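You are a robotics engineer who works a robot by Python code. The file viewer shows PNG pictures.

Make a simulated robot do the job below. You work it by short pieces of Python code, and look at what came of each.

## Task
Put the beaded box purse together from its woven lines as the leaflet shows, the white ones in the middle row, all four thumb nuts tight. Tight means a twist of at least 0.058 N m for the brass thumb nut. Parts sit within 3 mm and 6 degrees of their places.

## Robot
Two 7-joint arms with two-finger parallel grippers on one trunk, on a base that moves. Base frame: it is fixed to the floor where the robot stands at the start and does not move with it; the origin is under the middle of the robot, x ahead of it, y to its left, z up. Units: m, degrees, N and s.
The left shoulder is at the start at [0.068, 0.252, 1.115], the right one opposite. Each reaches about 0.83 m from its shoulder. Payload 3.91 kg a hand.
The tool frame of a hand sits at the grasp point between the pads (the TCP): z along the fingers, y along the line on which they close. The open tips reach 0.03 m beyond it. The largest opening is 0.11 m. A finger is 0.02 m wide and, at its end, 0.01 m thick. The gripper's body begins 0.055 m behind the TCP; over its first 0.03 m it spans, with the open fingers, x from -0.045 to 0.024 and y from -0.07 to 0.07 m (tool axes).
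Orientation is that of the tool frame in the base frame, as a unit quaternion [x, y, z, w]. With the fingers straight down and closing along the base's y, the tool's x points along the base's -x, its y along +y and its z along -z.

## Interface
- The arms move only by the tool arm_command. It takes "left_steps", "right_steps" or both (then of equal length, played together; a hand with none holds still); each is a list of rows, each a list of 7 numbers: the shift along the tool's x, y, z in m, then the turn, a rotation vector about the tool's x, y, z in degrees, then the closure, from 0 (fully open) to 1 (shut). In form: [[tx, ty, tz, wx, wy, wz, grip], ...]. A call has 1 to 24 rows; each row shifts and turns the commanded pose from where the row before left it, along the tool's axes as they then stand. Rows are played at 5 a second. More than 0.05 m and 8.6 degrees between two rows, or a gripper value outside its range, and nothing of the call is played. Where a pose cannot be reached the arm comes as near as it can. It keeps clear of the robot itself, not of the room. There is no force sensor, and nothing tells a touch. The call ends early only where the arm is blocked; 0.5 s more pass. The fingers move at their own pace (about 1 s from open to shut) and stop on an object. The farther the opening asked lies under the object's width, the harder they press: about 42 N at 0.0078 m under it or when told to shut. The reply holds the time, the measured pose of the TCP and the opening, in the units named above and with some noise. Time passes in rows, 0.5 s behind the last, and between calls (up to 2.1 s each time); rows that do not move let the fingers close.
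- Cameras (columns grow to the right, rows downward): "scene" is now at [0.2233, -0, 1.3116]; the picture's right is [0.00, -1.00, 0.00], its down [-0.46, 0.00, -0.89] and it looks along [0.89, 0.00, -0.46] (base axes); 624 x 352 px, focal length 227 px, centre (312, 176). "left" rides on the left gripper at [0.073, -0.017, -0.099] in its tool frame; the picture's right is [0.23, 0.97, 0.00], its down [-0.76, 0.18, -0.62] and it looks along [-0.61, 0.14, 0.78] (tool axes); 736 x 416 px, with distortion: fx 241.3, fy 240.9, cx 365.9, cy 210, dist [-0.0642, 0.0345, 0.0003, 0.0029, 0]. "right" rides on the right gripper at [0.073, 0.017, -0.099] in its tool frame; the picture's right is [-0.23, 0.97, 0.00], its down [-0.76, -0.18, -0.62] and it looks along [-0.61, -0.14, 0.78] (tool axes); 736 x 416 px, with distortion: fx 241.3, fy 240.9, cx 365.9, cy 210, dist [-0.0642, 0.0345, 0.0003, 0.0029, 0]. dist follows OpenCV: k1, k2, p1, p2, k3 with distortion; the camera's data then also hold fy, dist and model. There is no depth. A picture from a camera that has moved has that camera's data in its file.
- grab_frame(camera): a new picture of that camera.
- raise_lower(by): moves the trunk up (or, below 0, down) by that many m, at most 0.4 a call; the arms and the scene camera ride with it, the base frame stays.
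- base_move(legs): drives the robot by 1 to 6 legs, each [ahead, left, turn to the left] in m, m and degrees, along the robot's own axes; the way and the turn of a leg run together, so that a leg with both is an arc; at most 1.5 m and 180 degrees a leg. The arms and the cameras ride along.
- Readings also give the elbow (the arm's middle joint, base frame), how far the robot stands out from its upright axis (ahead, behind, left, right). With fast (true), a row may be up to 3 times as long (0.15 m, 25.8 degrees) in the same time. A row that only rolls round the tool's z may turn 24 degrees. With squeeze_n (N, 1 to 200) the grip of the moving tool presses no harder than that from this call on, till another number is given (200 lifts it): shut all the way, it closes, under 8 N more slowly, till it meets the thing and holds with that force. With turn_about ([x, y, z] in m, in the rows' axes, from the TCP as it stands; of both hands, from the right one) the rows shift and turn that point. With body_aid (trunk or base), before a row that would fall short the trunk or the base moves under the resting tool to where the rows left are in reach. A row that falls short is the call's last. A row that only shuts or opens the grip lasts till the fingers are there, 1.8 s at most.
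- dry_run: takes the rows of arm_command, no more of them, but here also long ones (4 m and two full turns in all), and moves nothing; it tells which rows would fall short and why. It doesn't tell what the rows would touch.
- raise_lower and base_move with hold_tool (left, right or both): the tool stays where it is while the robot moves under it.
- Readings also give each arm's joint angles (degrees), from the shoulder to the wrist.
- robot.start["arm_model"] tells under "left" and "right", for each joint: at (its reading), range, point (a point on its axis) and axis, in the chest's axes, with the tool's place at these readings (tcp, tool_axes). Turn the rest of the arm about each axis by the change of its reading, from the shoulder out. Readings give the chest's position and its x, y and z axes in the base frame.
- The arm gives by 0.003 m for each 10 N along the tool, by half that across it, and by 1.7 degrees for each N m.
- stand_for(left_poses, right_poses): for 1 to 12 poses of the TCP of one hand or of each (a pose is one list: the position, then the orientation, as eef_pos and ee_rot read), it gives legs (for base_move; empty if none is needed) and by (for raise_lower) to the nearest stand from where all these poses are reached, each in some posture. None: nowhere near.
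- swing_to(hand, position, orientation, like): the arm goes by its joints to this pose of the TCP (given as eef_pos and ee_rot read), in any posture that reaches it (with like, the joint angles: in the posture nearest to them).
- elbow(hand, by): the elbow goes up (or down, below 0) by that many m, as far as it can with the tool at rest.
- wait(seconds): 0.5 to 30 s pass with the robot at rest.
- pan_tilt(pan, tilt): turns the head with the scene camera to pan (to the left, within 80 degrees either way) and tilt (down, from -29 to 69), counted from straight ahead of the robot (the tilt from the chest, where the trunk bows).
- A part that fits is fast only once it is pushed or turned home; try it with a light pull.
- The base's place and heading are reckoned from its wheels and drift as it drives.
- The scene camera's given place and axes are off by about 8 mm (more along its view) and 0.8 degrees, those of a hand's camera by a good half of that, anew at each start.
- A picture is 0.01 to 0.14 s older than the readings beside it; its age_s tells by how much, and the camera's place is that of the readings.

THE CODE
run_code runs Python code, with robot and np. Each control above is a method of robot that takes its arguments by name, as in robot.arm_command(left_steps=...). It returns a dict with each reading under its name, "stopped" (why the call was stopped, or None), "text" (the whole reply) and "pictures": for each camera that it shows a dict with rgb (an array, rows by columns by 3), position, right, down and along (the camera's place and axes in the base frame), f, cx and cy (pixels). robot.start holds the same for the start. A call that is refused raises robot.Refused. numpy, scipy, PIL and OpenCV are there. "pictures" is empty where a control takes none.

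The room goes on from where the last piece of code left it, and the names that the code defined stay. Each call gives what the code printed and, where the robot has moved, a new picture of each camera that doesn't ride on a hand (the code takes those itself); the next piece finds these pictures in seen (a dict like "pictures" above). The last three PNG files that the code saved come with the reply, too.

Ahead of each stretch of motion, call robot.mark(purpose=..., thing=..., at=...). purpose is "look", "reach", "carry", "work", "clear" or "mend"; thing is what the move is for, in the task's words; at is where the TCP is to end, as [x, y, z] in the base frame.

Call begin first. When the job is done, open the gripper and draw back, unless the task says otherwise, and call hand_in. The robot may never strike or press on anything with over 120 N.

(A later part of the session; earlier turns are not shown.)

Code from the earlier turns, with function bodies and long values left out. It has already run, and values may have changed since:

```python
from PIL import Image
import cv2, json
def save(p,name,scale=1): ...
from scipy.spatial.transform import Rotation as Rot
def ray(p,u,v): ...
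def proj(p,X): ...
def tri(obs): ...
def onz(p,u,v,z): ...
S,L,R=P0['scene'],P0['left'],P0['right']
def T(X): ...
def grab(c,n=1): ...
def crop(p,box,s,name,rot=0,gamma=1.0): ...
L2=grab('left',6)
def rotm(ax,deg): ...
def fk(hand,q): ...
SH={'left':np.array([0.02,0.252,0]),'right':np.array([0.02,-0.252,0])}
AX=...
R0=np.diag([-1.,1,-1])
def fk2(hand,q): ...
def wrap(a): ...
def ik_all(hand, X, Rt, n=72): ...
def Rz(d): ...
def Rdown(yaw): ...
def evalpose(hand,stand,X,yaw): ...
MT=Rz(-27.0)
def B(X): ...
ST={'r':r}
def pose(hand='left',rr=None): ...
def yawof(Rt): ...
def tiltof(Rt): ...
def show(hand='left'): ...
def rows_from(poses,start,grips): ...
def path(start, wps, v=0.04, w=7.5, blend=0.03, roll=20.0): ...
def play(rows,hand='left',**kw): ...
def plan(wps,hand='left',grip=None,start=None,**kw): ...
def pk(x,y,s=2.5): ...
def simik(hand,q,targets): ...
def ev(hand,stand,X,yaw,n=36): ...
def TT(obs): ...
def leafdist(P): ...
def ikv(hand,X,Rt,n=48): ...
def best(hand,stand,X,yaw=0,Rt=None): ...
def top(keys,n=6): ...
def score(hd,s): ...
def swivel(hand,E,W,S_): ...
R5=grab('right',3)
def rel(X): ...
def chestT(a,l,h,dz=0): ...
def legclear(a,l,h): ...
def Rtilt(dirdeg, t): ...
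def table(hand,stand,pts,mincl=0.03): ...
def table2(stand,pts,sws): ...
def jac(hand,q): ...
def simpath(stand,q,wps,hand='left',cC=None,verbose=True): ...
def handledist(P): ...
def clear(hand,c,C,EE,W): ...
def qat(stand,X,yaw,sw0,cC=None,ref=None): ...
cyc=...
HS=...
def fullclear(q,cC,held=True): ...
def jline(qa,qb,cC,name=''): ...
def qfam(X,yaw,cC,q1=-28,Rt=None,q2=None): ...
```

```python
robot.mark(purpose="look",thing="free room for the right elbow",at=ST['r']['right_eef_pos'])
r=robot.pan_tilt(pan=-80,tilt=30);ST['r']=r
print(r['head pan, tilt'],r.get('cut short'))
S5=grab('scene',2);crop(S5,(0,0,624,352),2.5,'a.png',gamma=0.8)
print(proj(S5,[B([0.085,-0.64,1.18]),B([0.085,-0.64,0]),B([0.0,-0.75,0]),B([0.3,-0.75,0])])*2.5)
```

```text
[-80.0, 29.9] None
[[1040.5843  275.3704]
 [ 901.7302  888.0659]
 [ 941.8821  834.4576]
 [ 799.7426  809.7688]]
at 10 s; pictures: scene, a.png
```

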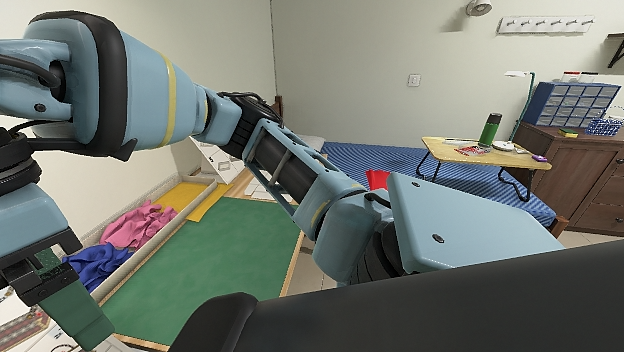

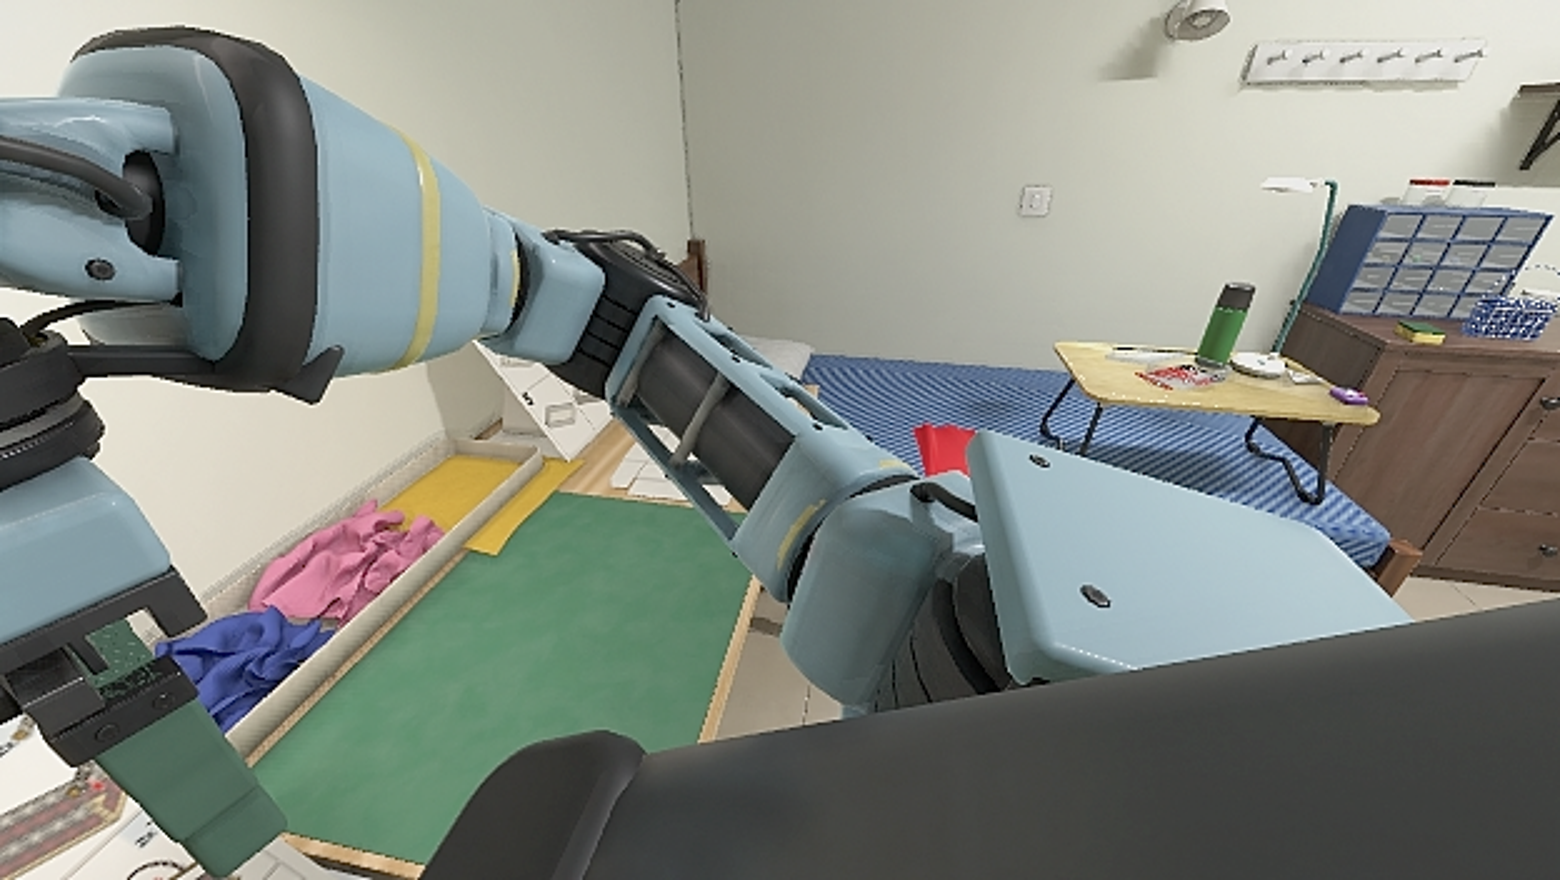

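```python
rr=ST['r']
def chestNow(rr=None):
    rr=rr or ST['r'];return MT.T@np.array(rr['chest position']),MT.T@np.array(rr['chest axes']).T
c,C=chestNow();X,Rt,E,W=fk2('right',rr['right_joint angles'])
for t in [0,0.3,0.55,0.7,0.85,1]:
    Pw=MT@(c+C@(E*(1-t)+W*t));dep=(Pw-S5['position'])@S5['along'];print(t,proj(S5,Pw)*2.5,'mm per px',dep/226.8/2.5*1000)
RAD=np.array([0.055,0.05,0.05,0.06,0.068,0.06,0.055])
def clear(hand,c,C,EE,W):
    t=np.linspace(0,1,7)[None,:,None]
    fa=EE[:,None]*(1-t)+W*t;ua=SH[hand]*(1-t)+EE[:,None]*t
    dch=np.linalg.norm(np.maximum(np.abs(fa-[0.0,0,-0.12])-[0.11,0.16,0.22],0),axis=2).min(1)-0.05
    fa=fa@C.T+c;ua=ua@C.T+c;n=len(EE);rad=RAD
    d1=(leafdist(fa.reshape(-1,3)).reshape(n,7)-rad).min(1)
    d2=leafdist(ua.reshape(-1,3)).reshape(n,7).min(1)-0.055
    d3=(handledist(fa.reshape(-1,3)).reshape(n,7)-rad).min(1)
    return np.minimum.reduce([d1,d2,d3,(0.58-fa[:,:,1]-rad).min(1),dch+0.03,fa[:,0,2]-0.06-0.86+np.where(fa[:,0,0]<0.45,0.1,0)])
stand=(0.205,-0.095,-45,0);cC=chestT(*stand)
tg=[]
for t in np.linspace(0,1,30):
    s=np.array([0.0978,0.018,-0.7,0])*(1-t)+np.array(stand)*t;c_,C_=chestT(*s);tg.append((C_.T@(np.array([0.7226,0.269,1.11])-c_),C_.T@Rdown(0)))
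qh=simik('left',rr['left_joint angles'],tg);print([x.round().astype(int).tolist() for x in qh[::6]],qh[-1].round())
for X,y,q1 in [([0.63,0.36,0.93],90,-45),([0.66,0.36,0.96],90,-50),([0.66,0.36,0.96],180,-50)]:
    qb=qfam(X,y,cC,q1);print(qb.round());jline(qh[-1],qb,cC)
```

```text
0 [[626.7453 313.9903]] mm per px 0.7085416719062532
0.3 [[521.7416 291.5364]] mm per px 0.5581866334436303
0.55 [[378.5193 260.9099]] mm per px 0.43289076805811116
0.7 [[244.4262 232.2356]] mm per px 0.3577132488267998
0.85 [[ 38.9738 188.3019]] mm per px 0.28253572959548817
1 [[-315.4517  112.5119]] mm per px 0.2073582103641769
[[138, 30, -92, 61, -79, 105, -147], [142, 52, -93, 81, -78, 107, -140], [146, 72, -92, 95, -79, 113, -136], [152, 91, -89, 104, -81, 123, -136], [157, 108, -80, 109, -85, 137, -140]] [ 158.  118.  -69.  110.  -91.  149. -148.]
[-45.  21.  96. 118. -98. 107. -88.]
   arm -0.040 hand -0.003 zmin 0.863 tilt 23 mid [ 0.82 -0.01  1.06]
[-50.  27.  99. 114. -94. 107. -85.]
   arm -0.037 hand 0.004 zmin 0.885 tilt 22 mid [0.83 0.   1.07]
[-50.  27.  99. 114. -94. 107.   5.]
   arm -0.037 hand 0.026 zmin 0.885 tilt 22 mid [0.83 0.   1.07]
at 10 s; pictures: none, as the robot has not moved
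```

```python
def qlat(X,yaw,cC,q1):
    # posture with the upper arm nearest to straight sideways, for a given q1
    c,C=cC;o=ikv('left',C.T@(np.array(X)-c),C.T@Rdown(yaw),2880)
    k=np.where((o[0][:,5]>0)&(np.abs(o[0][:,1]-90)<25))[0]
    return o[0][k[np.argmin(np.abs(o[0][k,0]-q1))]]
def toolpose(q,cC):
    X,Rt,_,_=fk2('left',q);return cC[0]+cC[1]@X,cC[1]@Rt
def qlevel(q14,yaw,cC):
    # wrist joints that point the fingers straight down
    a=AX['left'];R4=np.eye(3)
    for i in range(4): R4=R4@rotm(a[i],q14[i])
    g=Rot.from_matrix(R4.T@cC[1].T@Rdown(yaw)@R0.T).as_euler('ZYZ',degrees=True)
    return np.r_[q14,wrap(np.array([g[0]+180,g[1],g[2]+180]))]
q0=np.array(rr['left_joint angles']);print(toolpose(q0,cC)[0])
for s13,q4 in [(45,100),(45,110),(50,105)]:
    qA=qlevel([135,90,s13-135,q4],30,cC);qB=qlevel([-30,88,s13+30,q4],30,cC)
    print(qA.round(),qB.round(),toolpose(qA,cC)[0],toolpose(qB,cC)[0])
    jline(q0,qA,cC,'A');jline(qA,qB,cC,'B')
    for X,y,q1 in [([0.63,0.36,0.93],90,-45),([0.68,0.38,0.96],90,-50),([0.75,0.38,0.96],90,-50)]:
        qb=qfam(X,y,cC,q1);jline(qB,qb,cC,'C %s'%qb.round())
```

```text
[ 0.8317 -0.3506  1.1089]
[135.  90. -90. 100. -87. 106. -95.] [-30.  88.  75. 100. -88. 106. -97.] [0.88   0.0234 1.0196] [0.8813 0.0379 1.0139]
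  A arm 0.039 hand 0.004 zmin 1.020 tilt 1 mid [ 0.9  -0.16  1.07]
  B arm 0.039 hand 0.037 zmin 1.012 tilt 1 mid [0.88 0.02 1.01]
  C [-45.  21.  96. 118. -98. 107. -88.] arm 0.029 hand 0.010 zmin 0.929 tilt 5 mid [0.8  0.22 0.95]
  C [-50.  31.  98. 108. -95. 106. -88.] arm 0.035 hand 0.037 zmin 0.950 tilt 5 mid [0.82 0.22 0.96]
  C [-50.  43.  97.  97. -97. 105. -87.] arm 0.040 hand 0.037 zmin 0.955 tilt 4 mid [0.85 0.2  0.96]
[135.  90. -90. 110. -84. 105. -84.] [-30.  88.  75. 110. -85. 106. -86.] [ 0.8365 -0.0082  1.0171] [0.8387 0.005  1.0124]
  A arm 0.039 hand 0.031 zmin 1.017 tilt 1 mid [ 0.88 -0.17  1.07]
  B arm 0.037 hand 0.070 zmin 1.011 tilt 1 mid [ 0.84 -0.01  1.01]
  C [-45.  21.  96. 118. -98. 107. -88.] arm 0.019 hand -0.001 zmin 0.930 tilt 5 mid [0.79 0.19 0.95]
  C [-50.  31.  98. 108. -95. 106. -88.] arm 0.027 hand 0.036 zmin 0.952 tilt 5 mid [0.81 0.19 0.96]
  C [-50.  43.  97.  97. -97. 105. -87.] arm 0.033 hand 0.075 zmin 0.956 tilt 4 mid [0.84 0.18 0.97]
[135.  90. -85. 105. -84. 111. -89.] [-30.  88.  80. 105. -85. 111. -91.] [0.8522 0.0133 1.0463] [0.8542 0.0274 1.0411]
  A arm 0.041 hand 0.024 zmin 1.046 tilt 1 mid [ 0.88 -0.17  1.08]
  B arm 0.041 hand 0.065 zmin 1.039 tilt 1 mid [0.85 0.01 1.04]
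  C [-45.  21.  96. 118. -98. 107. -88.] arm 0.034 hand 0.006 zmin 0.930 tilt 5 mid [0.79 0.21 0.96]
  C [-50.  31.  98. 108. -95. 106. -88.] arm 0.040 hand 0.042 zmin 0.957 tilt 5 mid [0.81 0.21 0.97]
  C [-50.  43.  97.  97. -97. 105. -87.] arm 0.045 hand 0.065 zmin 0.959 tilt 4 mid [0.84 0.19 0.98]
at 10 s; pictures: none, as the robot has not moved
```

```python
robot.mark(purpose="reach",thing="stand for the purse and its parts",at=list(B([0.83,-0.35,1.11])))
r=robot.base_move(legs=[[0.144,-0.066,-44.0]]);ST['r']=r
print(r['text'])
r=robot.pan_tilt(pan=75,tilt=40);ST['r']=r;print(r['head pan, tilt'],r.get('cut short'))
x,y,h=r['robot x, y, heading'];print(T([x,y,0]),h+27);show()
S6=grab('scene',3);L6=grab('left',3)
crop(S6,(0,0,624,352),2.5,'a.png',gamma=0.8);crop(L6,(0,0,736,416),2.5,'b.png',rot=180)
```

```text
time: 16.3
left_eef_pos: [0.653, -0.5725, 1.11]
left_ee_rot: [0.513, 0.858, 0.003, -0.001]
left_width: 0.1099
left_joint angles: [138.2, 29.6, -92.5, 59.6, -78.7, 105.1, -148.2]
left_elbow: [0.6427, -0.278, 1.2158]
right_eef_pos: [0.1399, -0.5746, 1.1174]
right_ee_rot: [-0.058, 0.998, -0.001, 0.0]
right_width: 0.1098
right_joint angles: [131.7, 44.9, -68.5, 119.3, -65.5, 111.3, -168.3]
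right_elbow: [-0.1351, -0.6389, 1.1853]
trunk travel left (down, up): [-0.38, 0.134]
robot x, y, heading: [0.1327, -0.1409, -62.3]
stands out: [0.674, 0.298, 0.457, 0.54]
chest position: [0.1554, -0.1878, 1.1256]
chest axes: [[0.4064, -0.7785, -0.4784], [0.8865, 0.4628, 0.0], [0.2214, -0.4241, 0.8781]]
head pan, tilt: [-80.0, 29.9]
stopped in leg 1: the robot was blocked (the scanner: something stands in the base's way); the commanded pose is now the measured one
[75.0, 40.0] None
[ 0.1822 -0.0653  0.    ] -35.3
t 19.1 left [ 0.8416 -0.2137  1.11  ] yaw -34.75 tilt [-0.09  0.35] w 0.1099 q [138.2, 29.5, -92.5, 59.6, -78.7, 105.1, -148.2] elb [0.699 0.044 1.216] stop None {}
at 19 s; pictures: scene, a.png, b.png
```

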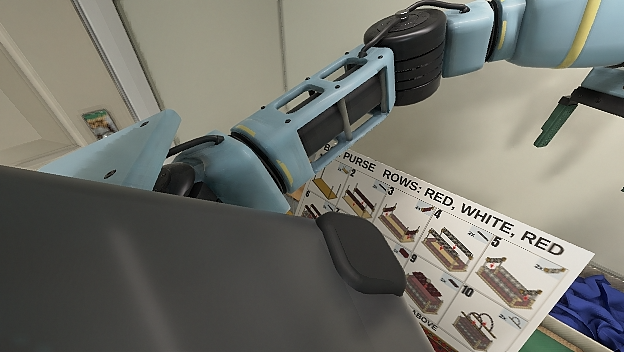

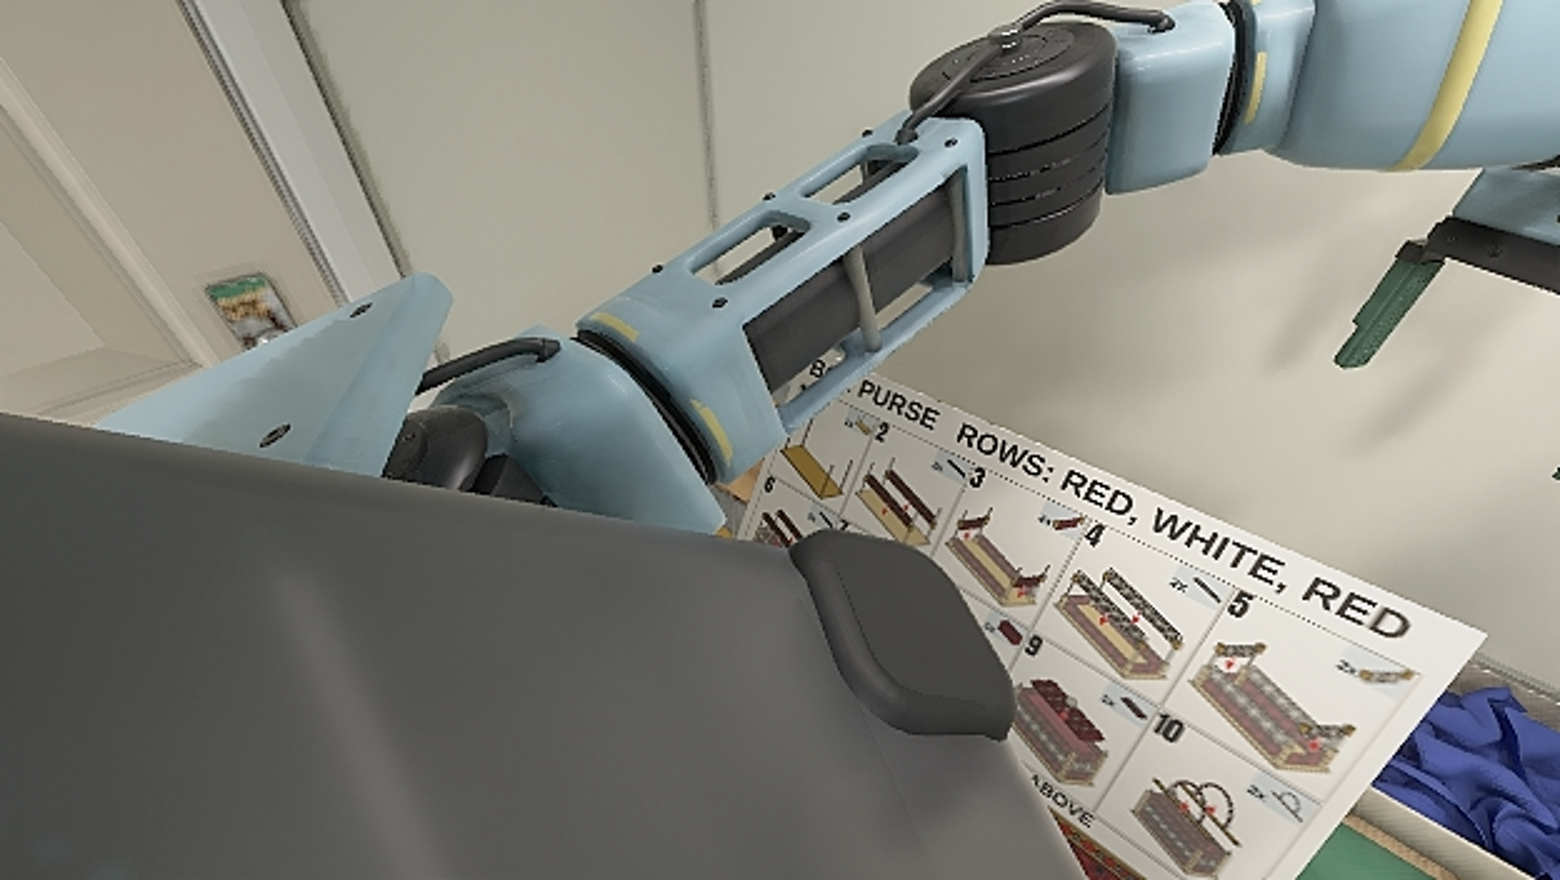

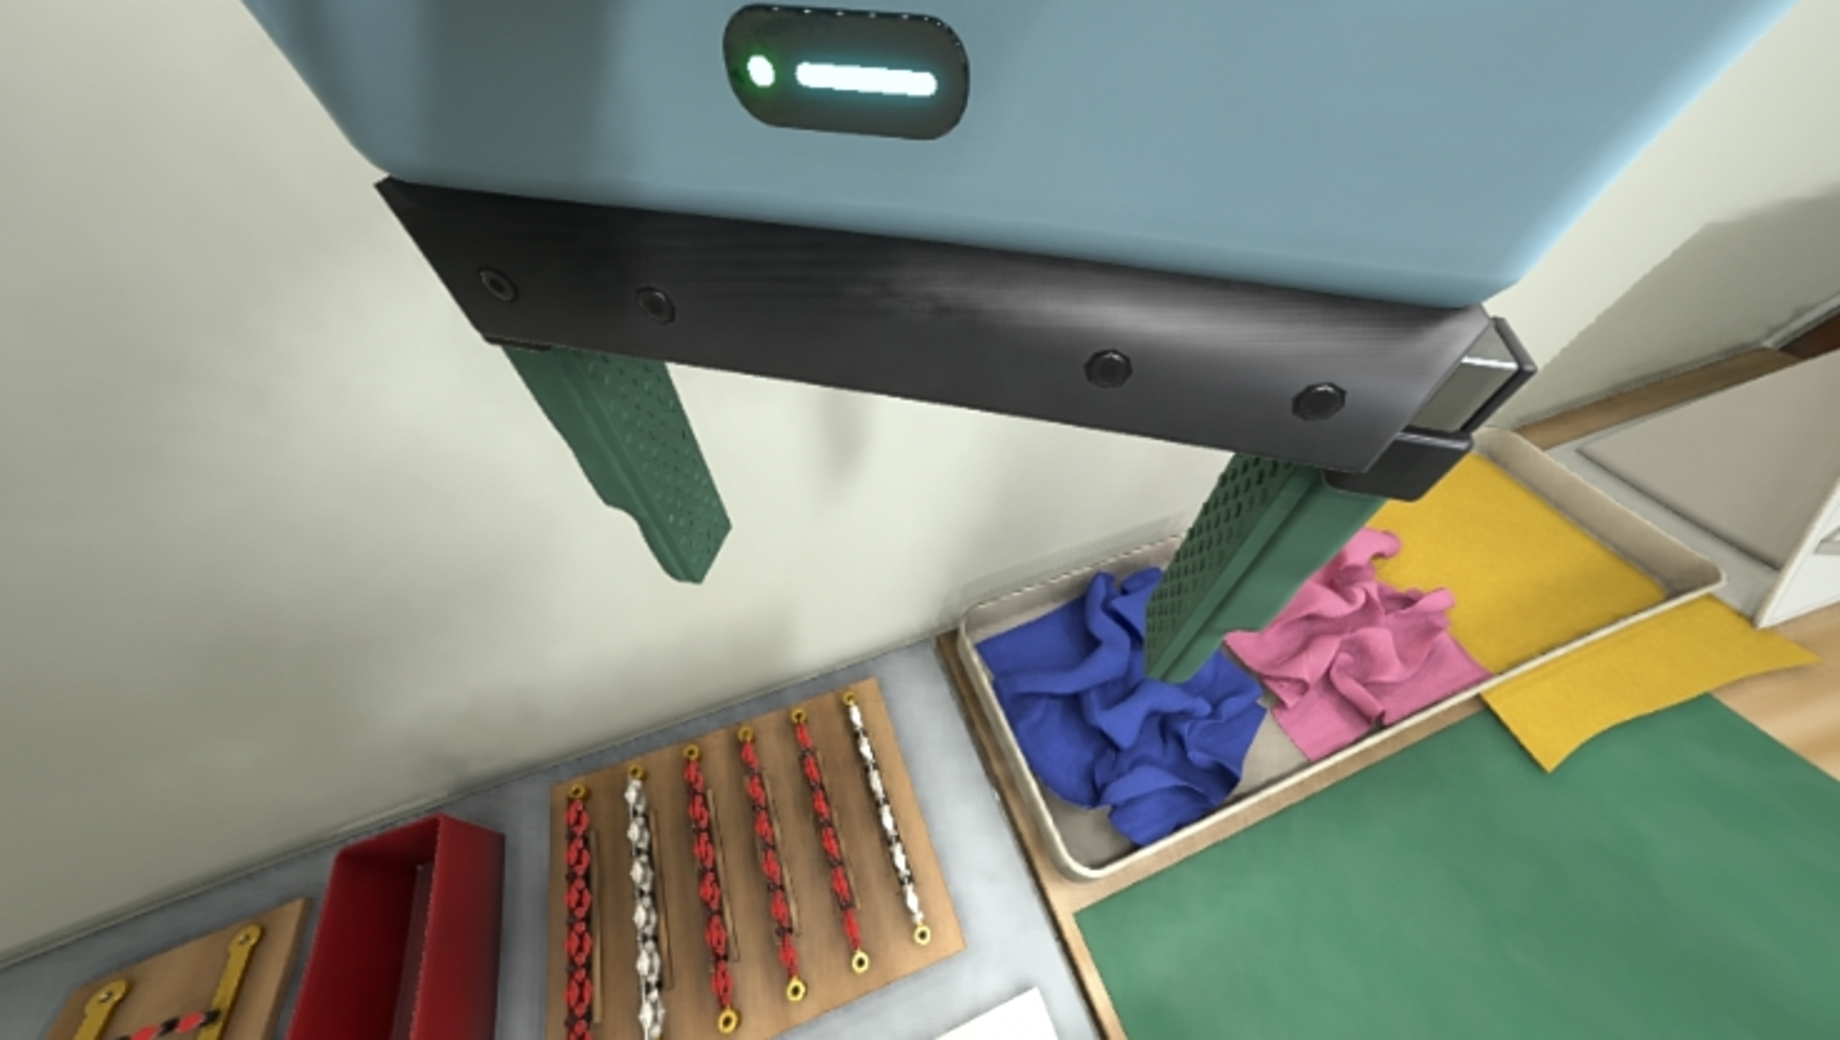

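```python
for stand in [(0.185,-0.058,-52,0),(0.19,-0.05,-55,0)]:
    cC=chestT(*stand);print(stand,'sh',(cC[0]+cC[1]@SH['left']).round(3),'corner',np.hypot(0.35-stand[0],-0.262-stand[1]));Q={}
    for n,X,y,q1 in [('l6',[0.876,-0.2,0.81],0,-35),('l6hi',[0.876,-0.2,0.91],0,-22),('bFhi',[0.577,0.36,0.90],90,-46),('bF',[0.577,0.36,0.81],90,-42),('bL',[0.61,0.435,0.81],180,-42),('bRhi',[0.61,0.283,0.90],180,-44),('nFR',[0.577,0.283,0.89],90,-45),('nFL',[0.577,0.435,0.89],90,-45),('t1',[0.884,0.44,0.81],90,-20),('t1n',[0.80,0.33,0.81],90,-28),('lid',[0.583,0.484,0.815],180,-42)]:
        q=qfam(X,y,cC,q1);Q[n]=q
        if q is None: print('  ',n,None);continue
        a,h,_,_=fullclear(q,cC);_,_,E,W=fk2('left',q)
        print('  ',n,q.round().astype(int).tolist(),'arm %.3f hand %.3f sw %.0f'%(a,h,swivel('left',cC[0]+cC[1]@E,cC[0]+cC[1]@W,cC[0]+cC[1]@SH['left'])),(cC[0]+cC[1]@E).round(2))
```

```text
(0.185, -0.058, -52, 0) sh [0.426 0.042 1.114] corner 0.26237568484903473
   l6 [-35, 136, 20, 82, -55, 47, -117] arm 0.062 hand 0.032 sw 53 [ 0.75 -0.    1.2 ]
   l6hi [-22, 131, 23, 86, -58, 60, -115] arm 0.095 hand 0.032 sw 42 [0.74 0.04 1.24]
   bFhi [-46, 5, 93, 124, -100, 102, -90] arm 0.129 hand 0.084 sw -15 [0.28 0.33 1.03]
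   bF [-42, 3, 80, 121, -111, 92, -93] arm 0.133 hand 0.073 sw -12 [0.27 0.32 1.  ]
   bL [-42, 12, 83, 102, -109, 91, -13] arm 0.090 hand 0.080 sw -12 [0.32 0.34 1.01]
   bRhi [-44, 12, 90, 135, -100, 104, 17] arm 0.085 hand 0.050 sw -17 [0.32 0.34 1.02]
   nFR [-45, 5, 89, 138, -101, 102, -76] arm 0.103 hand 0.016 sw -15 [0.28 0.33 1.02]
   nFL [-45, 7, 95, 109, -103, 102, -104] arm 0.084 hand 0.053 sw -17 [0.29 0.33 1.02]
   t1 [-20, 61, 73, 43, -118, 90, -111] arm 0.073 hand 0.048 sw -26 [0.61 0.31 1.02]
   t1n [-28, 40, 73, 93, -115, 97, -83] arm 0.056 hand 0.118 sw -22 [0.49 0.34 0.98]
   lid [-42, 11, 87, 94, -109, 92, -23] arm 0.041 hand 0.031 sw -14 [0.31 0.34 1.01]
(0.19, -0.05, -55, 0) sh [0.436 0.038 1.114] corner 0.2656012048165445
   l6 [-35, 127, 26, 85, -65, 51, -111] arm 0.066 hand 0.032 sw 44 [0.76 0.02 1.18]
   l6hi [-22, 123, 29, 89, -67, 66, -110] arm 0.092 hand 0.032 sw 33 [0.75 0.06 1.22]
   bFhi [-46, 0, 95, 124, -100, 102, -92] arm 0.133 hand 0.084 sw -15 [0.28 0.32 1.03]
   bF [-42, -2, 81, 121, -111, 92, -95] arm 0.124 hand 0.073 sw -12 [0.27 0.31 1.  ]
   bL [-42, 7, 84, 102, -109, 91, -15] arm 0.090 hand 0.080 sw -13 [0.32 0.33 1.  ]
   bRhi [-44, 7, 91, 135, -100, 104, 15] arm 0.085 hand 0.050 sw -17 [0.31 0.33 1.02]
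   nFR [-45, 0, 90, 138, -101, 102, -78] arm 0.103 hand 0.016 sw -15 [0.28 0.32 1.02]
   nFL [-45, 3, 96, 109, -104, 102, -106] arm 0.086 hand 0.053 sw -17 [0.29 0.33 1.02]
   t1 [-20, 56, 80, 46, -124, 92, -112] arm 0.065 hand 0.048 sw -32 [0.61 0.3  1.  ]
   t1n [-28, 35, 77, 94, -116, 98, -84] arm 0.049 hand 0.118 sw -24 [0.49 0.33 0.97]
   lid [-42, 7, 88, 94, -109, 92, -25] arm 0.041 hand 0.031 sw -14 [0.32 0.33 1.01]
at 19 s; pictures: none, as the robot has not moved
```

```python
robot.mark(purpose="reach",thing="stand for the purse and its parts",at=list(B([0.775,-0.385,1.11])))
r=robot.base_move(legs=[[0.0,0.006,-15.5]]);ST['r']=r
print(r['stopped'],r['time'])
x,y,h=r['robot x, y, heading'];print(T([x,y,0]),h+27);show()
cC=chestNow();print('shoulder',cC[0]+cC[1]@SH['left'])
S7=grab('scene',3);L7=grab('left',3)
def overlay(p,pts,name,s=2.5,box=None,rot=0,segs=None,gamma=1.0,rad=3):
    box=box or (0,0,p['rgb'].shape[1],p['rgb'].shape[0])
    a=p['rgb']
    if gamma!=1: a=(255*(a/255.)**gamma).astype(np.uint8)
    im=Image.fromarray(a).crop(box);im=np.array(im.resize((int(im.width*s),int(im.height*s)),Image.BICUBIC))
    f=lambda uv:tuple(int(round(x*16)) for x in ((np.array(uv)+0.5-box[:2])*s-0.5))
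    for uv in pts:
        if np.all(np.abs(uv)<3000): cv2.circle(im,f(uv),rad*16,(0,255,0),1,cv2.LINE_AA,4)
    for sg in segs or []:
        for u1,u2 in zip(sg[:-1],sg[1:]):
            if np.all(np.abs(u1)<3000) and np.all(np.abs(u2)<3000): cv2.line(im,f(u1),f(u2),(0,255,255),1,cv2.LINE_AA,4)
    im=Image.fromarray(im)
    if rot: im=im.rotate(rot,expand=True)
    im.save(name);return im
LF=[[0.55,-0.245,0.765],[0.55,0.188,0.765],[0.702,0.188,1.045],[0.702,-0.245,1.045]]
overlay(S7,proj(S7,[B(x) for x in LF]),'a.png',gamma=0.8)
overlay(L7,proj(L7,[B(x) for x in LF+[[0.7975,-0.2009,0.78],[0.9526,-0.2037,0.78],[0.954,-0.0133,0.78]]]),'b.png',rot=180)
```

```text
None 20.6
[ 0.1875 -0.0616  0.    ] -51.400000000000006
t 20.6 left [ 0.7806 -0.3854  1.1104] yaw -50.66 tilt [-0.04  0.36] w 0.1099 q [138.2, 29.5, -92.5, 59.6, -78.7, 105.1, -148.2] elb [ 0.713 -0.098  1.216] stop None {}
shoulder [0.4252 0.0432 1.1171]
at 21 s; pictures: scene, a.png, b.png
```

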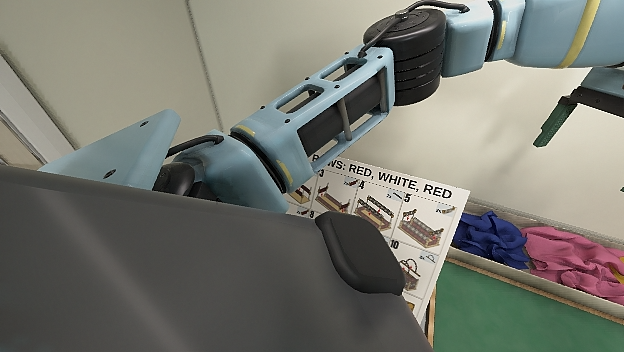

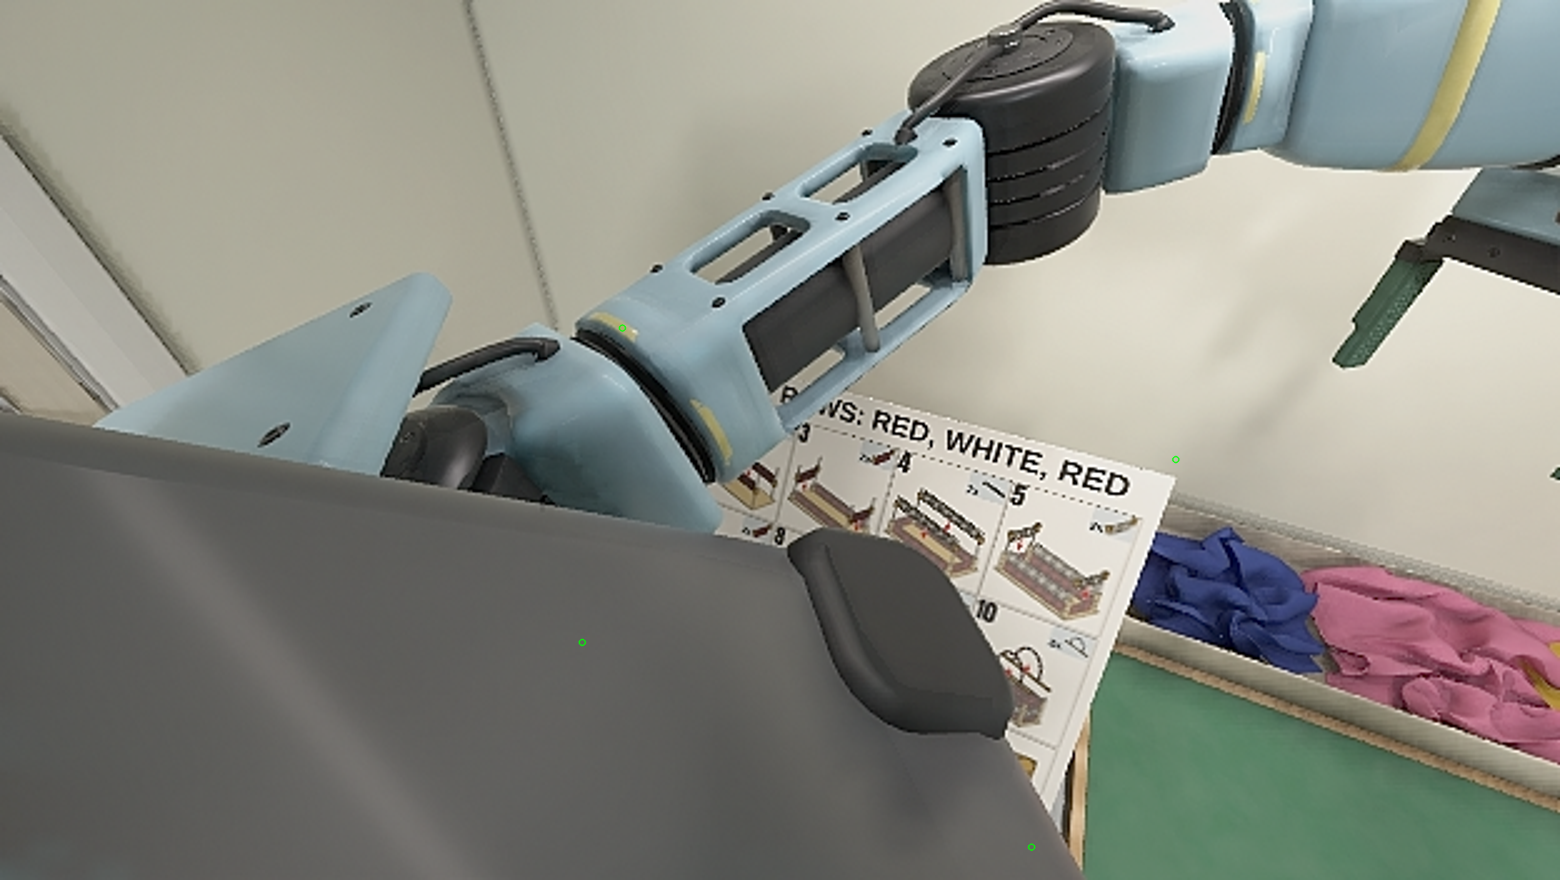

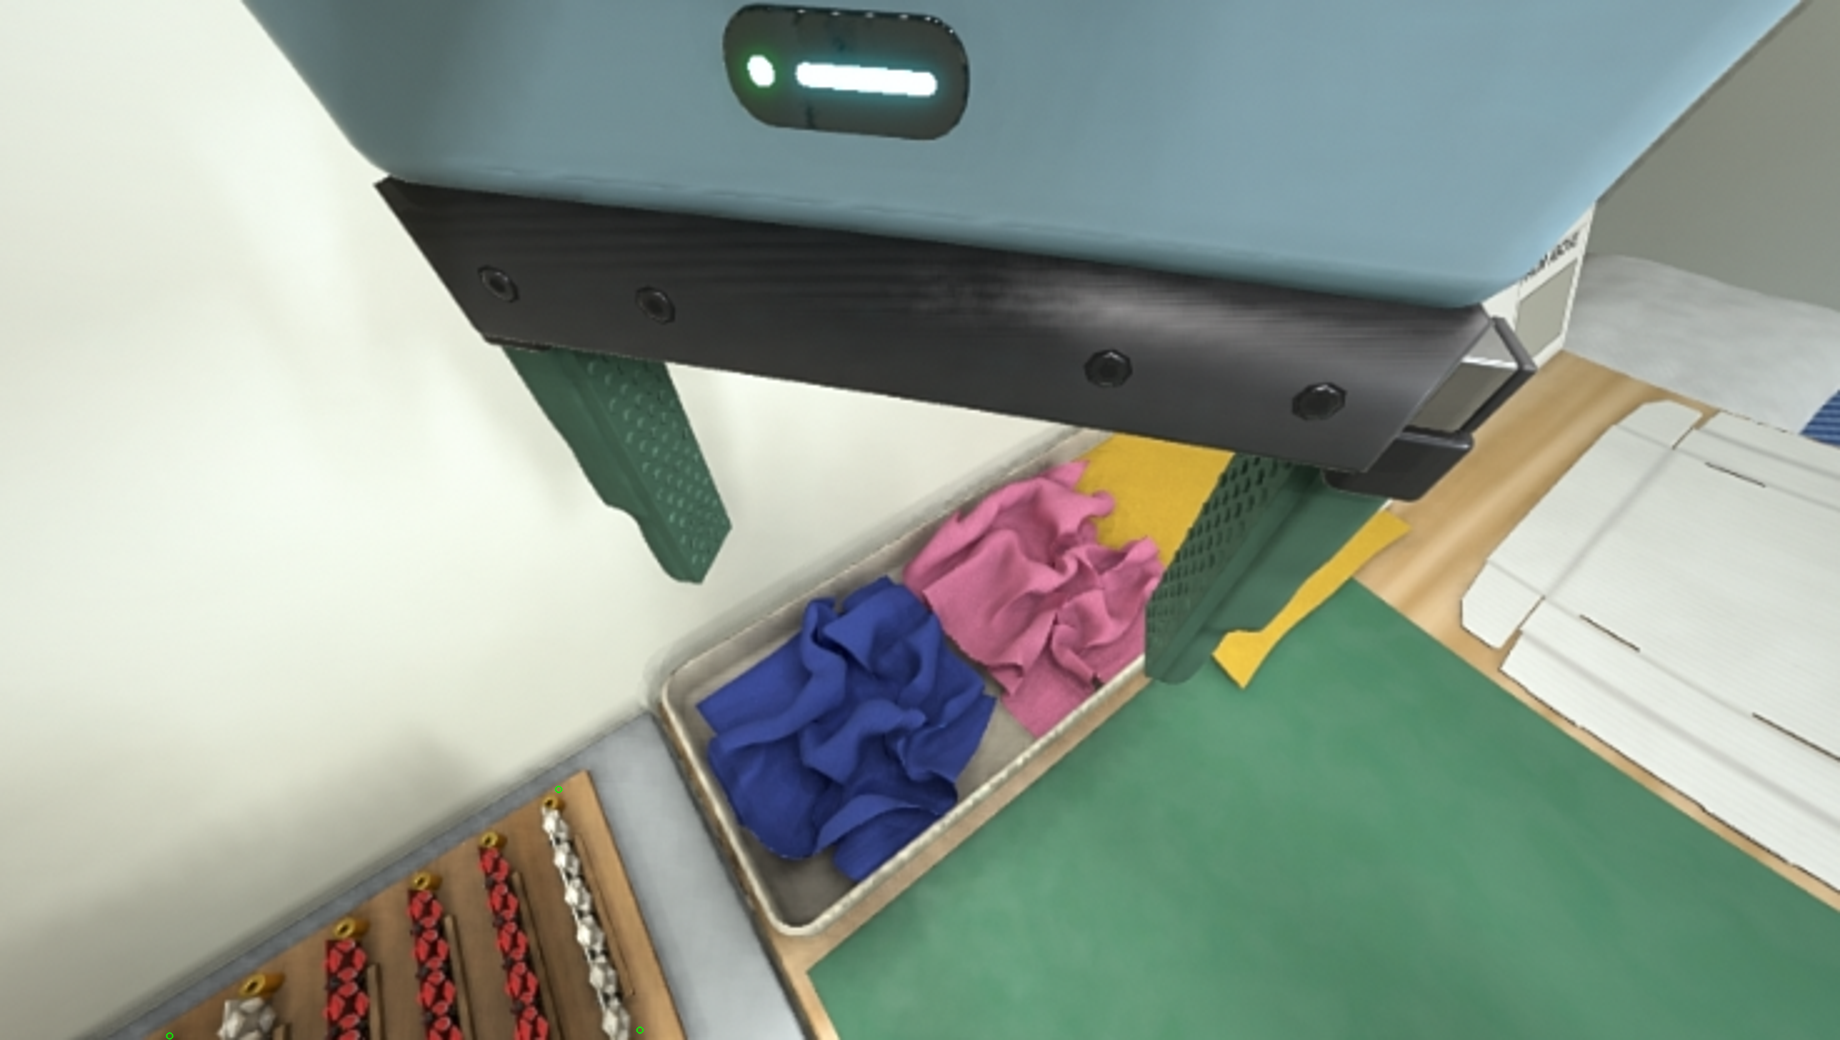

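```python
LEAF={'o':np.array([0.542,-0.245,0.765]),'w':0.433,'v':np.array([0.152,0,0.280])}
def leafdist(P):
    o=LEAF['o'];u=np.array([0,1.,0]);v=LEAF['v'];hv=np.linalg.norm(v);v=v/hv
    d=np.atleast_2d(P)-o;c=o+np.outer(np.clip(d@u,0,LEAF['w']),u)+np.outer(np.clip(d@v,0,hv),v)
    return np.linalg.norm(np.atleast_2d(P)-c,axis=1)
q0=np.array(ST['r']['left_joint angles'])
for s13,q4,q2 in [(50,103,90),(52,103,92),(52,100,88)]:
    qA=qlevel([130,q2,s13-130,q4],20,cC);qB=qlevel([-25,180-q2-2,s13+25,q4],20,cC)
    print(qA.round(),qB.round(),toolpose(qA,cC)[0],toolpose(qB,cC)[0])
    jline(q0,qA,cC,'A');jline(qA,qB,cC,'B')
    for X,y,q1 in [([0.66,0.37,0.95],90,-50),([0.68,0.38,0.96],90,-50),([0.68,0.38,0.96],180,-50)]:
        qb=qfam(X,y,cC,q1);jline(qB,qb,cC,'C %s'%qb.round())
```

```text
[130.  90. -80. 103. -85. 111. -95.] [-25.  88.  75. 103. -86. 111. -97.] [ 0.8494 -0.0181  1.0497] [ 0.8528 -0.0046  1.0436]
  A arm 0.034 hand 0.046 zmin 1.050 tilt 3 mid [ 0.85 -0.21  1.08]
  B arm 0.029 hand 0.060 zmin 1.042 tilt 1 mid [ 0.85 -0.02  1.05]
  C [-50.  22.  98. 113. -95. 105. -85.] arm 0.026 hand 0.026 zmin 0.941 tilt 7 mid [0.81 0.18 0.96]
  C [-50.  26.  99. 108. -96. 107. -86.] arm 0.031 hand 0.043 zmin 0.950 tilt 7 mid [0.82 0.19 0.96]
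  C [-50.  26.  99. 108. -96. 107.   4.] arm 0.031 hand 0.053 zmin 0.950 tilt 7 mid [0.82 0.19 0.96]
[130.  92. -78. 103. -85. 113. -97.] [-25.  86.  77. 103. -87. 113. -99.] [0.849  0.0005 1.0585] [0.8532 0.0126 1.048 ]
  A arm 0.035 hand 0.045 zmin 1.059 tilt 3 mid [ 0.86 -0.2   1.08]
  B arm 0.027 hand 0.060 zmin 1.046 tilt 1 mid [ 0.85 -0.02  1.06]
  C [-50.  22.  98. 113. -95. 105. -85.] arm 0.029 hand 0.026 zmin 0.942 tilt 7 mid [0.8  0.19 0.96]
  C [-50.  26.  99. 108. -96. 107. -86.] arm 0.033 hand 0.043 zmin 0.951 tilt 7 mid [0.81 0.19 0.97]
  C [-50.  26.  99. 108. -96. 107.   4.] arm 0.033 hand 0.053 zmin 0.951 tilt 7 mid [0.81 0.19 0.97]
[130.  88. -78. 100. -85. 113. -96.] [-25.  90.  77. 100. -86. 113. -98.] [ 0.8574 -0.0212  1.0633] [ 0.8601 -0.0057  1.0613]
  A arm 0.035 hand 0.043 zmin 1.063 tilt 3 mid [ 0.86 -0.21  1.09]
  B arm 0.031 hand 0.053 zmin 1.056 tilt 1 mid [ 0.86 -0.01  1.06]
  C [-50.  22.  98. 113. -95. 105. -85.] arm 0.032 hand 0.029 zmin 0.943 tilt 7 mid [0.81 0.19 0.96]
  C [-50.  26.  99. 108. -96. 107. -86.] arm 0.034 hand 0.047 zmin 0.953 tilt 7 mid [0.82 0.19 0.97]
  C [-50.  26.  99. 108. -96. 107.   4.] arm 0.034 hand 0.053 zmin 0.953 tilt 7 mid [0.82 0.19 0.97]
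at 21 s; pictures: none, as the robot has not moved
```

```python
def swing(X,Rt,like):
    rr=robot.swing_to(hand='left',position=[float(x) for x in B(X)],orientation=[float(x) for x in Rot.from_matrix(MT@Rt).as_quat()],like=[float(x) for x in like]);ST['r']=rr
    if rr['stopped']: print('!!',rr['text'])
    return rr
qA=qlevel([130,90,-80,102],20,cC);XA,RA=toolpose(qA,cC);print(qA.round(1),XA)
robot.mark(purpose="reach",thing="purse base plate, round the leaflet",at=list(B([0.68,0.38,0.96])))
r=swing(XA,RA,qA);show()
print(r['chest position'],r['trunk travel left (down, up)'])
VA=grab('left',3);VA['tcp']=pose()
crop(VA,(0,0,736,416),2.5,'a.png',rot=180)
```

```text
[130.   90.  -80.  102.  -85.3 110.9 -95.8] [ 0.8539 -0.0152  1.05  ]
t 23.4 left [ 0.8533 -0.0141  1.0503] yaw 20.00 tilt [ 0.09 -0.21] w 0.1099 q [128.9, 90.3, -78.2, 102.1, -85.2, 111.3, -96.0] elb [0.701 0.228 1.127] stop None {}
[0.1473, -0.1889, 1.1246] [-0.38, 0.134]
at 23 s; pictures: scene, a.png
```

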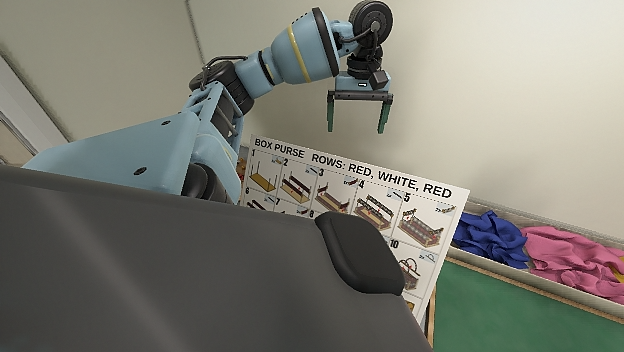

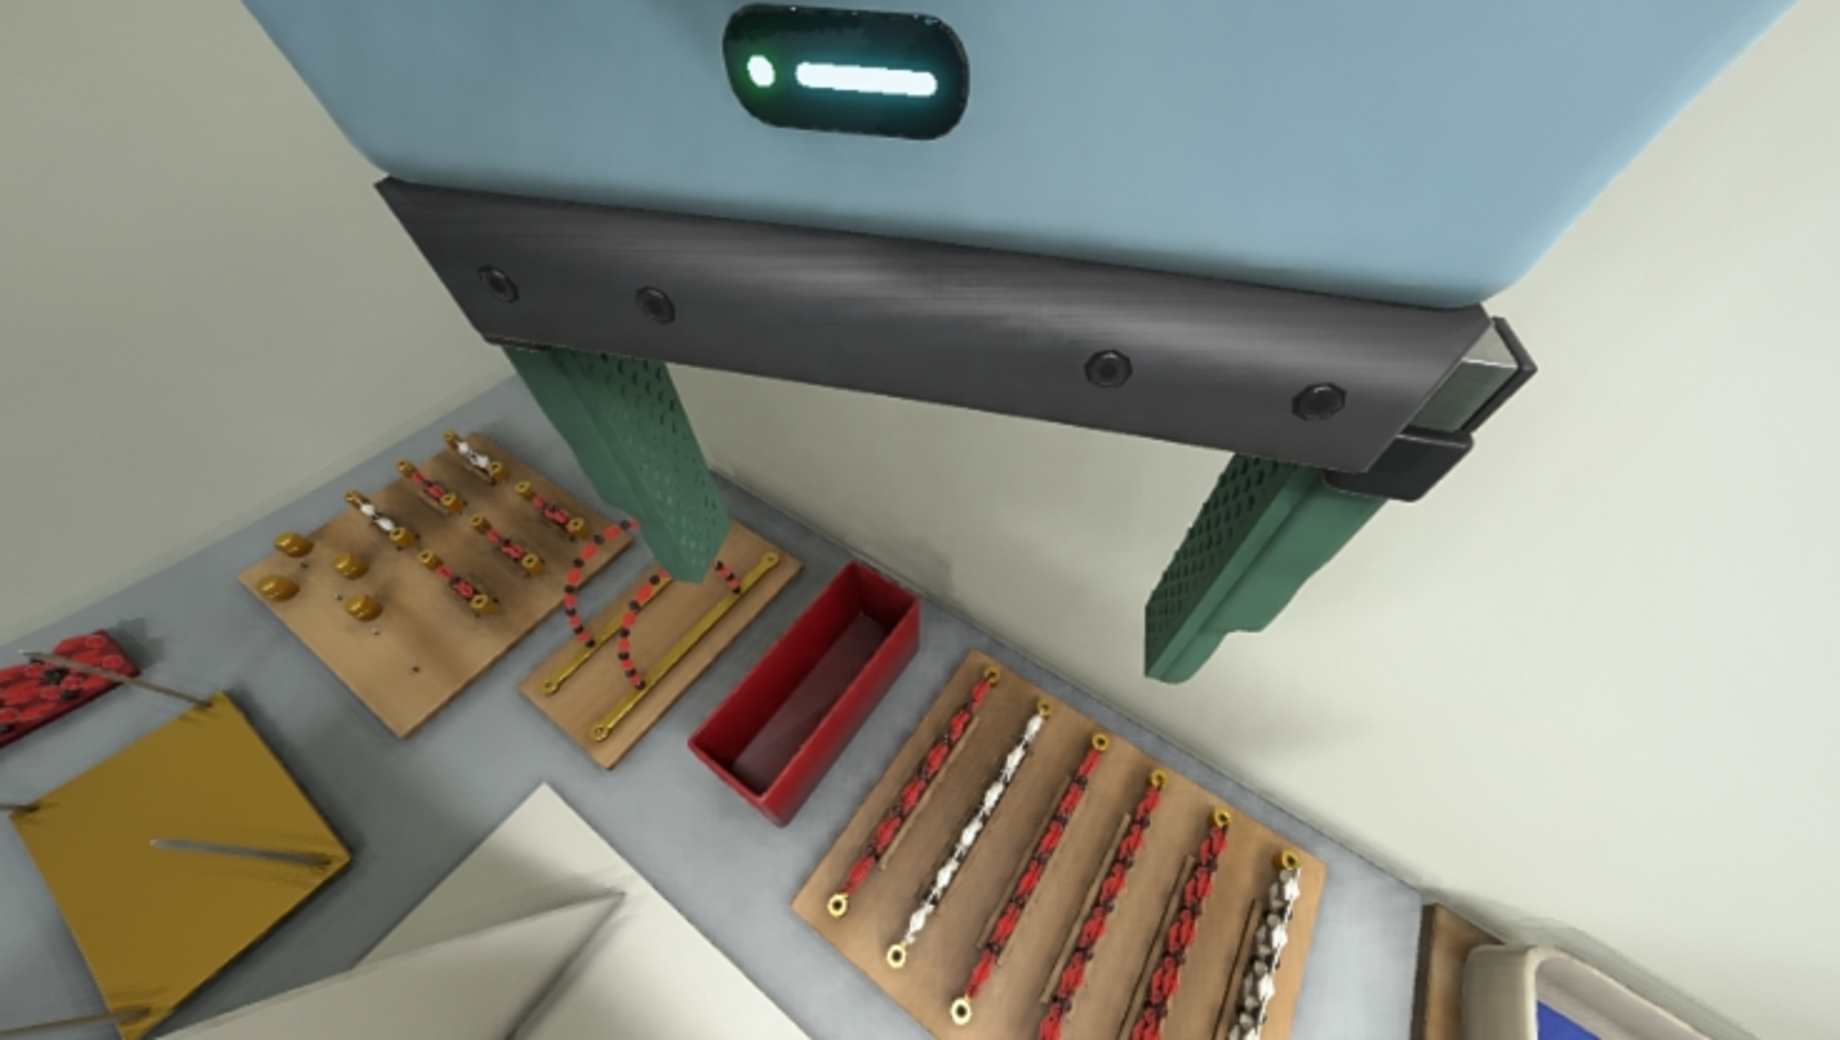

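```python
cC=chestNow();q0=np.array(ST['r']['left_joint angles'])
qB=qlevel([-25,88.5,76,102],60,cC);XB,RB=toolpose(qB,cC)
qC=qfam([0.68,0.37,0.96],180,cC,-50)
print(qB.round(),XB,qC.round());jline(q0,qB,cC,'B');jline(qB,qC,cC,'C')
r=swing(XB,RB,qB);show()
VB=grab('left',3);VB['tcp']=pose()
q0=np.array(ST['r']['left_joint angles']);jline(q0,qC,chestNow(),'C')
if abs(q0[0]+25)<15 and not r['stopped']:
    r=swing([0.68,0.37,0.96],Rdown(180),qC);show()
    VC=grab('left',4);VC['tcp']=pose()
    crop(VC,(0,0,736,416),2.5,'a.png')
```

```text
[-25.  88.  76. 102. -86. 112. -57.] [ 0.8549 -0.0046  1.0482] [-50.  26.  99. 110. -95. 107.   6.]
  B arm 0.030 hand 0.060 zmin 1.047 tilt 1 mid [ 0.85 -0.02  1.05]
  C arm 0.030 hand 0.046 zmin 0.951 tilt 7 mid [0.82 0.18 0.97]
t 29.9 left [ 0.8541 -0.0059  1.0495] yaw 59.77 tilt [-0.   -0.16] w 0.1099 q [127.7, 91.7, -78.1, 102.2, -85.5, 110.8, -57.6] elb [0.696 0.234 1.126] stop None {}
  C arm -0.044 hand 0.049 zmin 0.835 tilt 32 mid [ 0.79 -0.11  0.92]
at 30 s; pictures: scene
```

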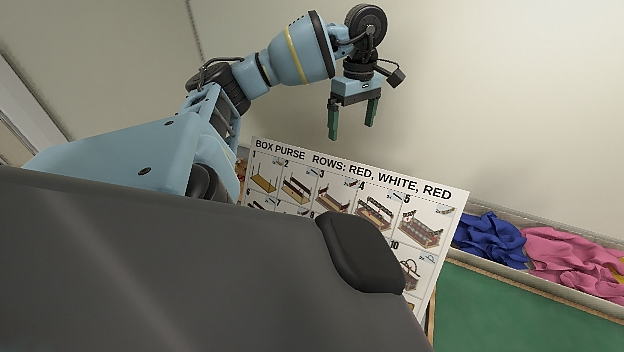

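```python
print(r['text'])
import inspect
print([m for m in dir(robot) if not m.startswith('_')])
```

```text
time: 29.9
left_eef_pos: [0.7583, -0.393, 1.0495]
left_ee_rot: [-0.282, 0.959, -0.001, -0.001]
left_width: 0.1099
left_joint angles: [127.7, 91.7, -78.1, 102.2, -85.5, 110.8, -57.6]
left_elbow: [0.7266, -0.1073, 1.1258]
right_eef_pos: [0.0251, -0.5581, 1.1177]
right_ee_rot: [0.081, 0.997, -0.001, 0.001]
right_width: 0.1098
right_joint angles: [131.3, 45.0, -68.6, 119.4, -65.7, 111.1, -168.4]
right_elbow: [-0.2593, -0.54, 1.1867]
trunk travel left (down, up): [-0.382, 0.132]
robot x, y, heading: [0.1391, -0.14, -78.5]
stands out: [0.456, 0.297, 0.642, 0.541]
chest position: [0.1478, -0.1895, 1.1269]
chest axes: [[0.1774, -0.8614, -0.4759], [0.9794, 0.2018, 0.0], [0.096, -0.4661, 0.8795]]
head pan, tilt: [75.1, 40.0]
['Refused', 'start']
at 30 s; pictures: none, as the robot has not moved
```

```python
ps=[robot.grab_frame(camera='left') for _ in range(8)]
print(ps[0].keys())
for p in ps[:4]: q=p['pictures']['left'];print(q['position'],q['right'],q['along'],q['age_s'])
def mount(p,X,Rt):
    Rc=MT.T@np.stack([p['right'],p['down'],p['along']],1);return Rt.T@(MT.T@p['position']-X),Rt.T@Rc
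for V in [VA,VB]: 
    t_,R_=mount(V,*V['tcp']);print(t_,R_.T.ravel())
print(np.std([p['pictures']['left']['rgb'].astype(float) for p in ps],0).mean())
crop(VB,(0,0,736,416),2.5,'a.png',rot=180)
```

```text
dict_keys(['stopped', 'text', 'taken', 'pictures'])
[ 0.7072 -0.4468  1.149 ] [-0.7168  0.6972 -0.    ] [ 0.4335  0.4457 -0.7833] 0.032
[ 0.7072 -0.4468  1.149 ] [-0.7168  0.6972 -0.    ] [ 0.4335  0.4457 -0.7833] 0.032
[ 0.7072 -0.4468  1.149 ] [-0.7168  0.6972 -0.    ] [ 0.4335  0.4457 -0.7833] 0.032
[ 0.7072 -0.4468  1.149 ] [-0.7168  0.6972 -0.    ] [ 0.4335  0.4457 -0.7833] 0.032
[ 0.0737 -0.0192 -0.1002] [ 0.2277  0.9737  0.0004 -0.7619  0.1783 -0.6225 -0.6063  0.1414  0.7826]
[ 0.0723 -0.0177 -0.0993] [ 0.2253  0.9742 -0.0008 -0.7614  0.1756 -0.6238 -0.6077  0.1412  0.7816]
8.122996793043937
at 30 s; pictures: a.png
```

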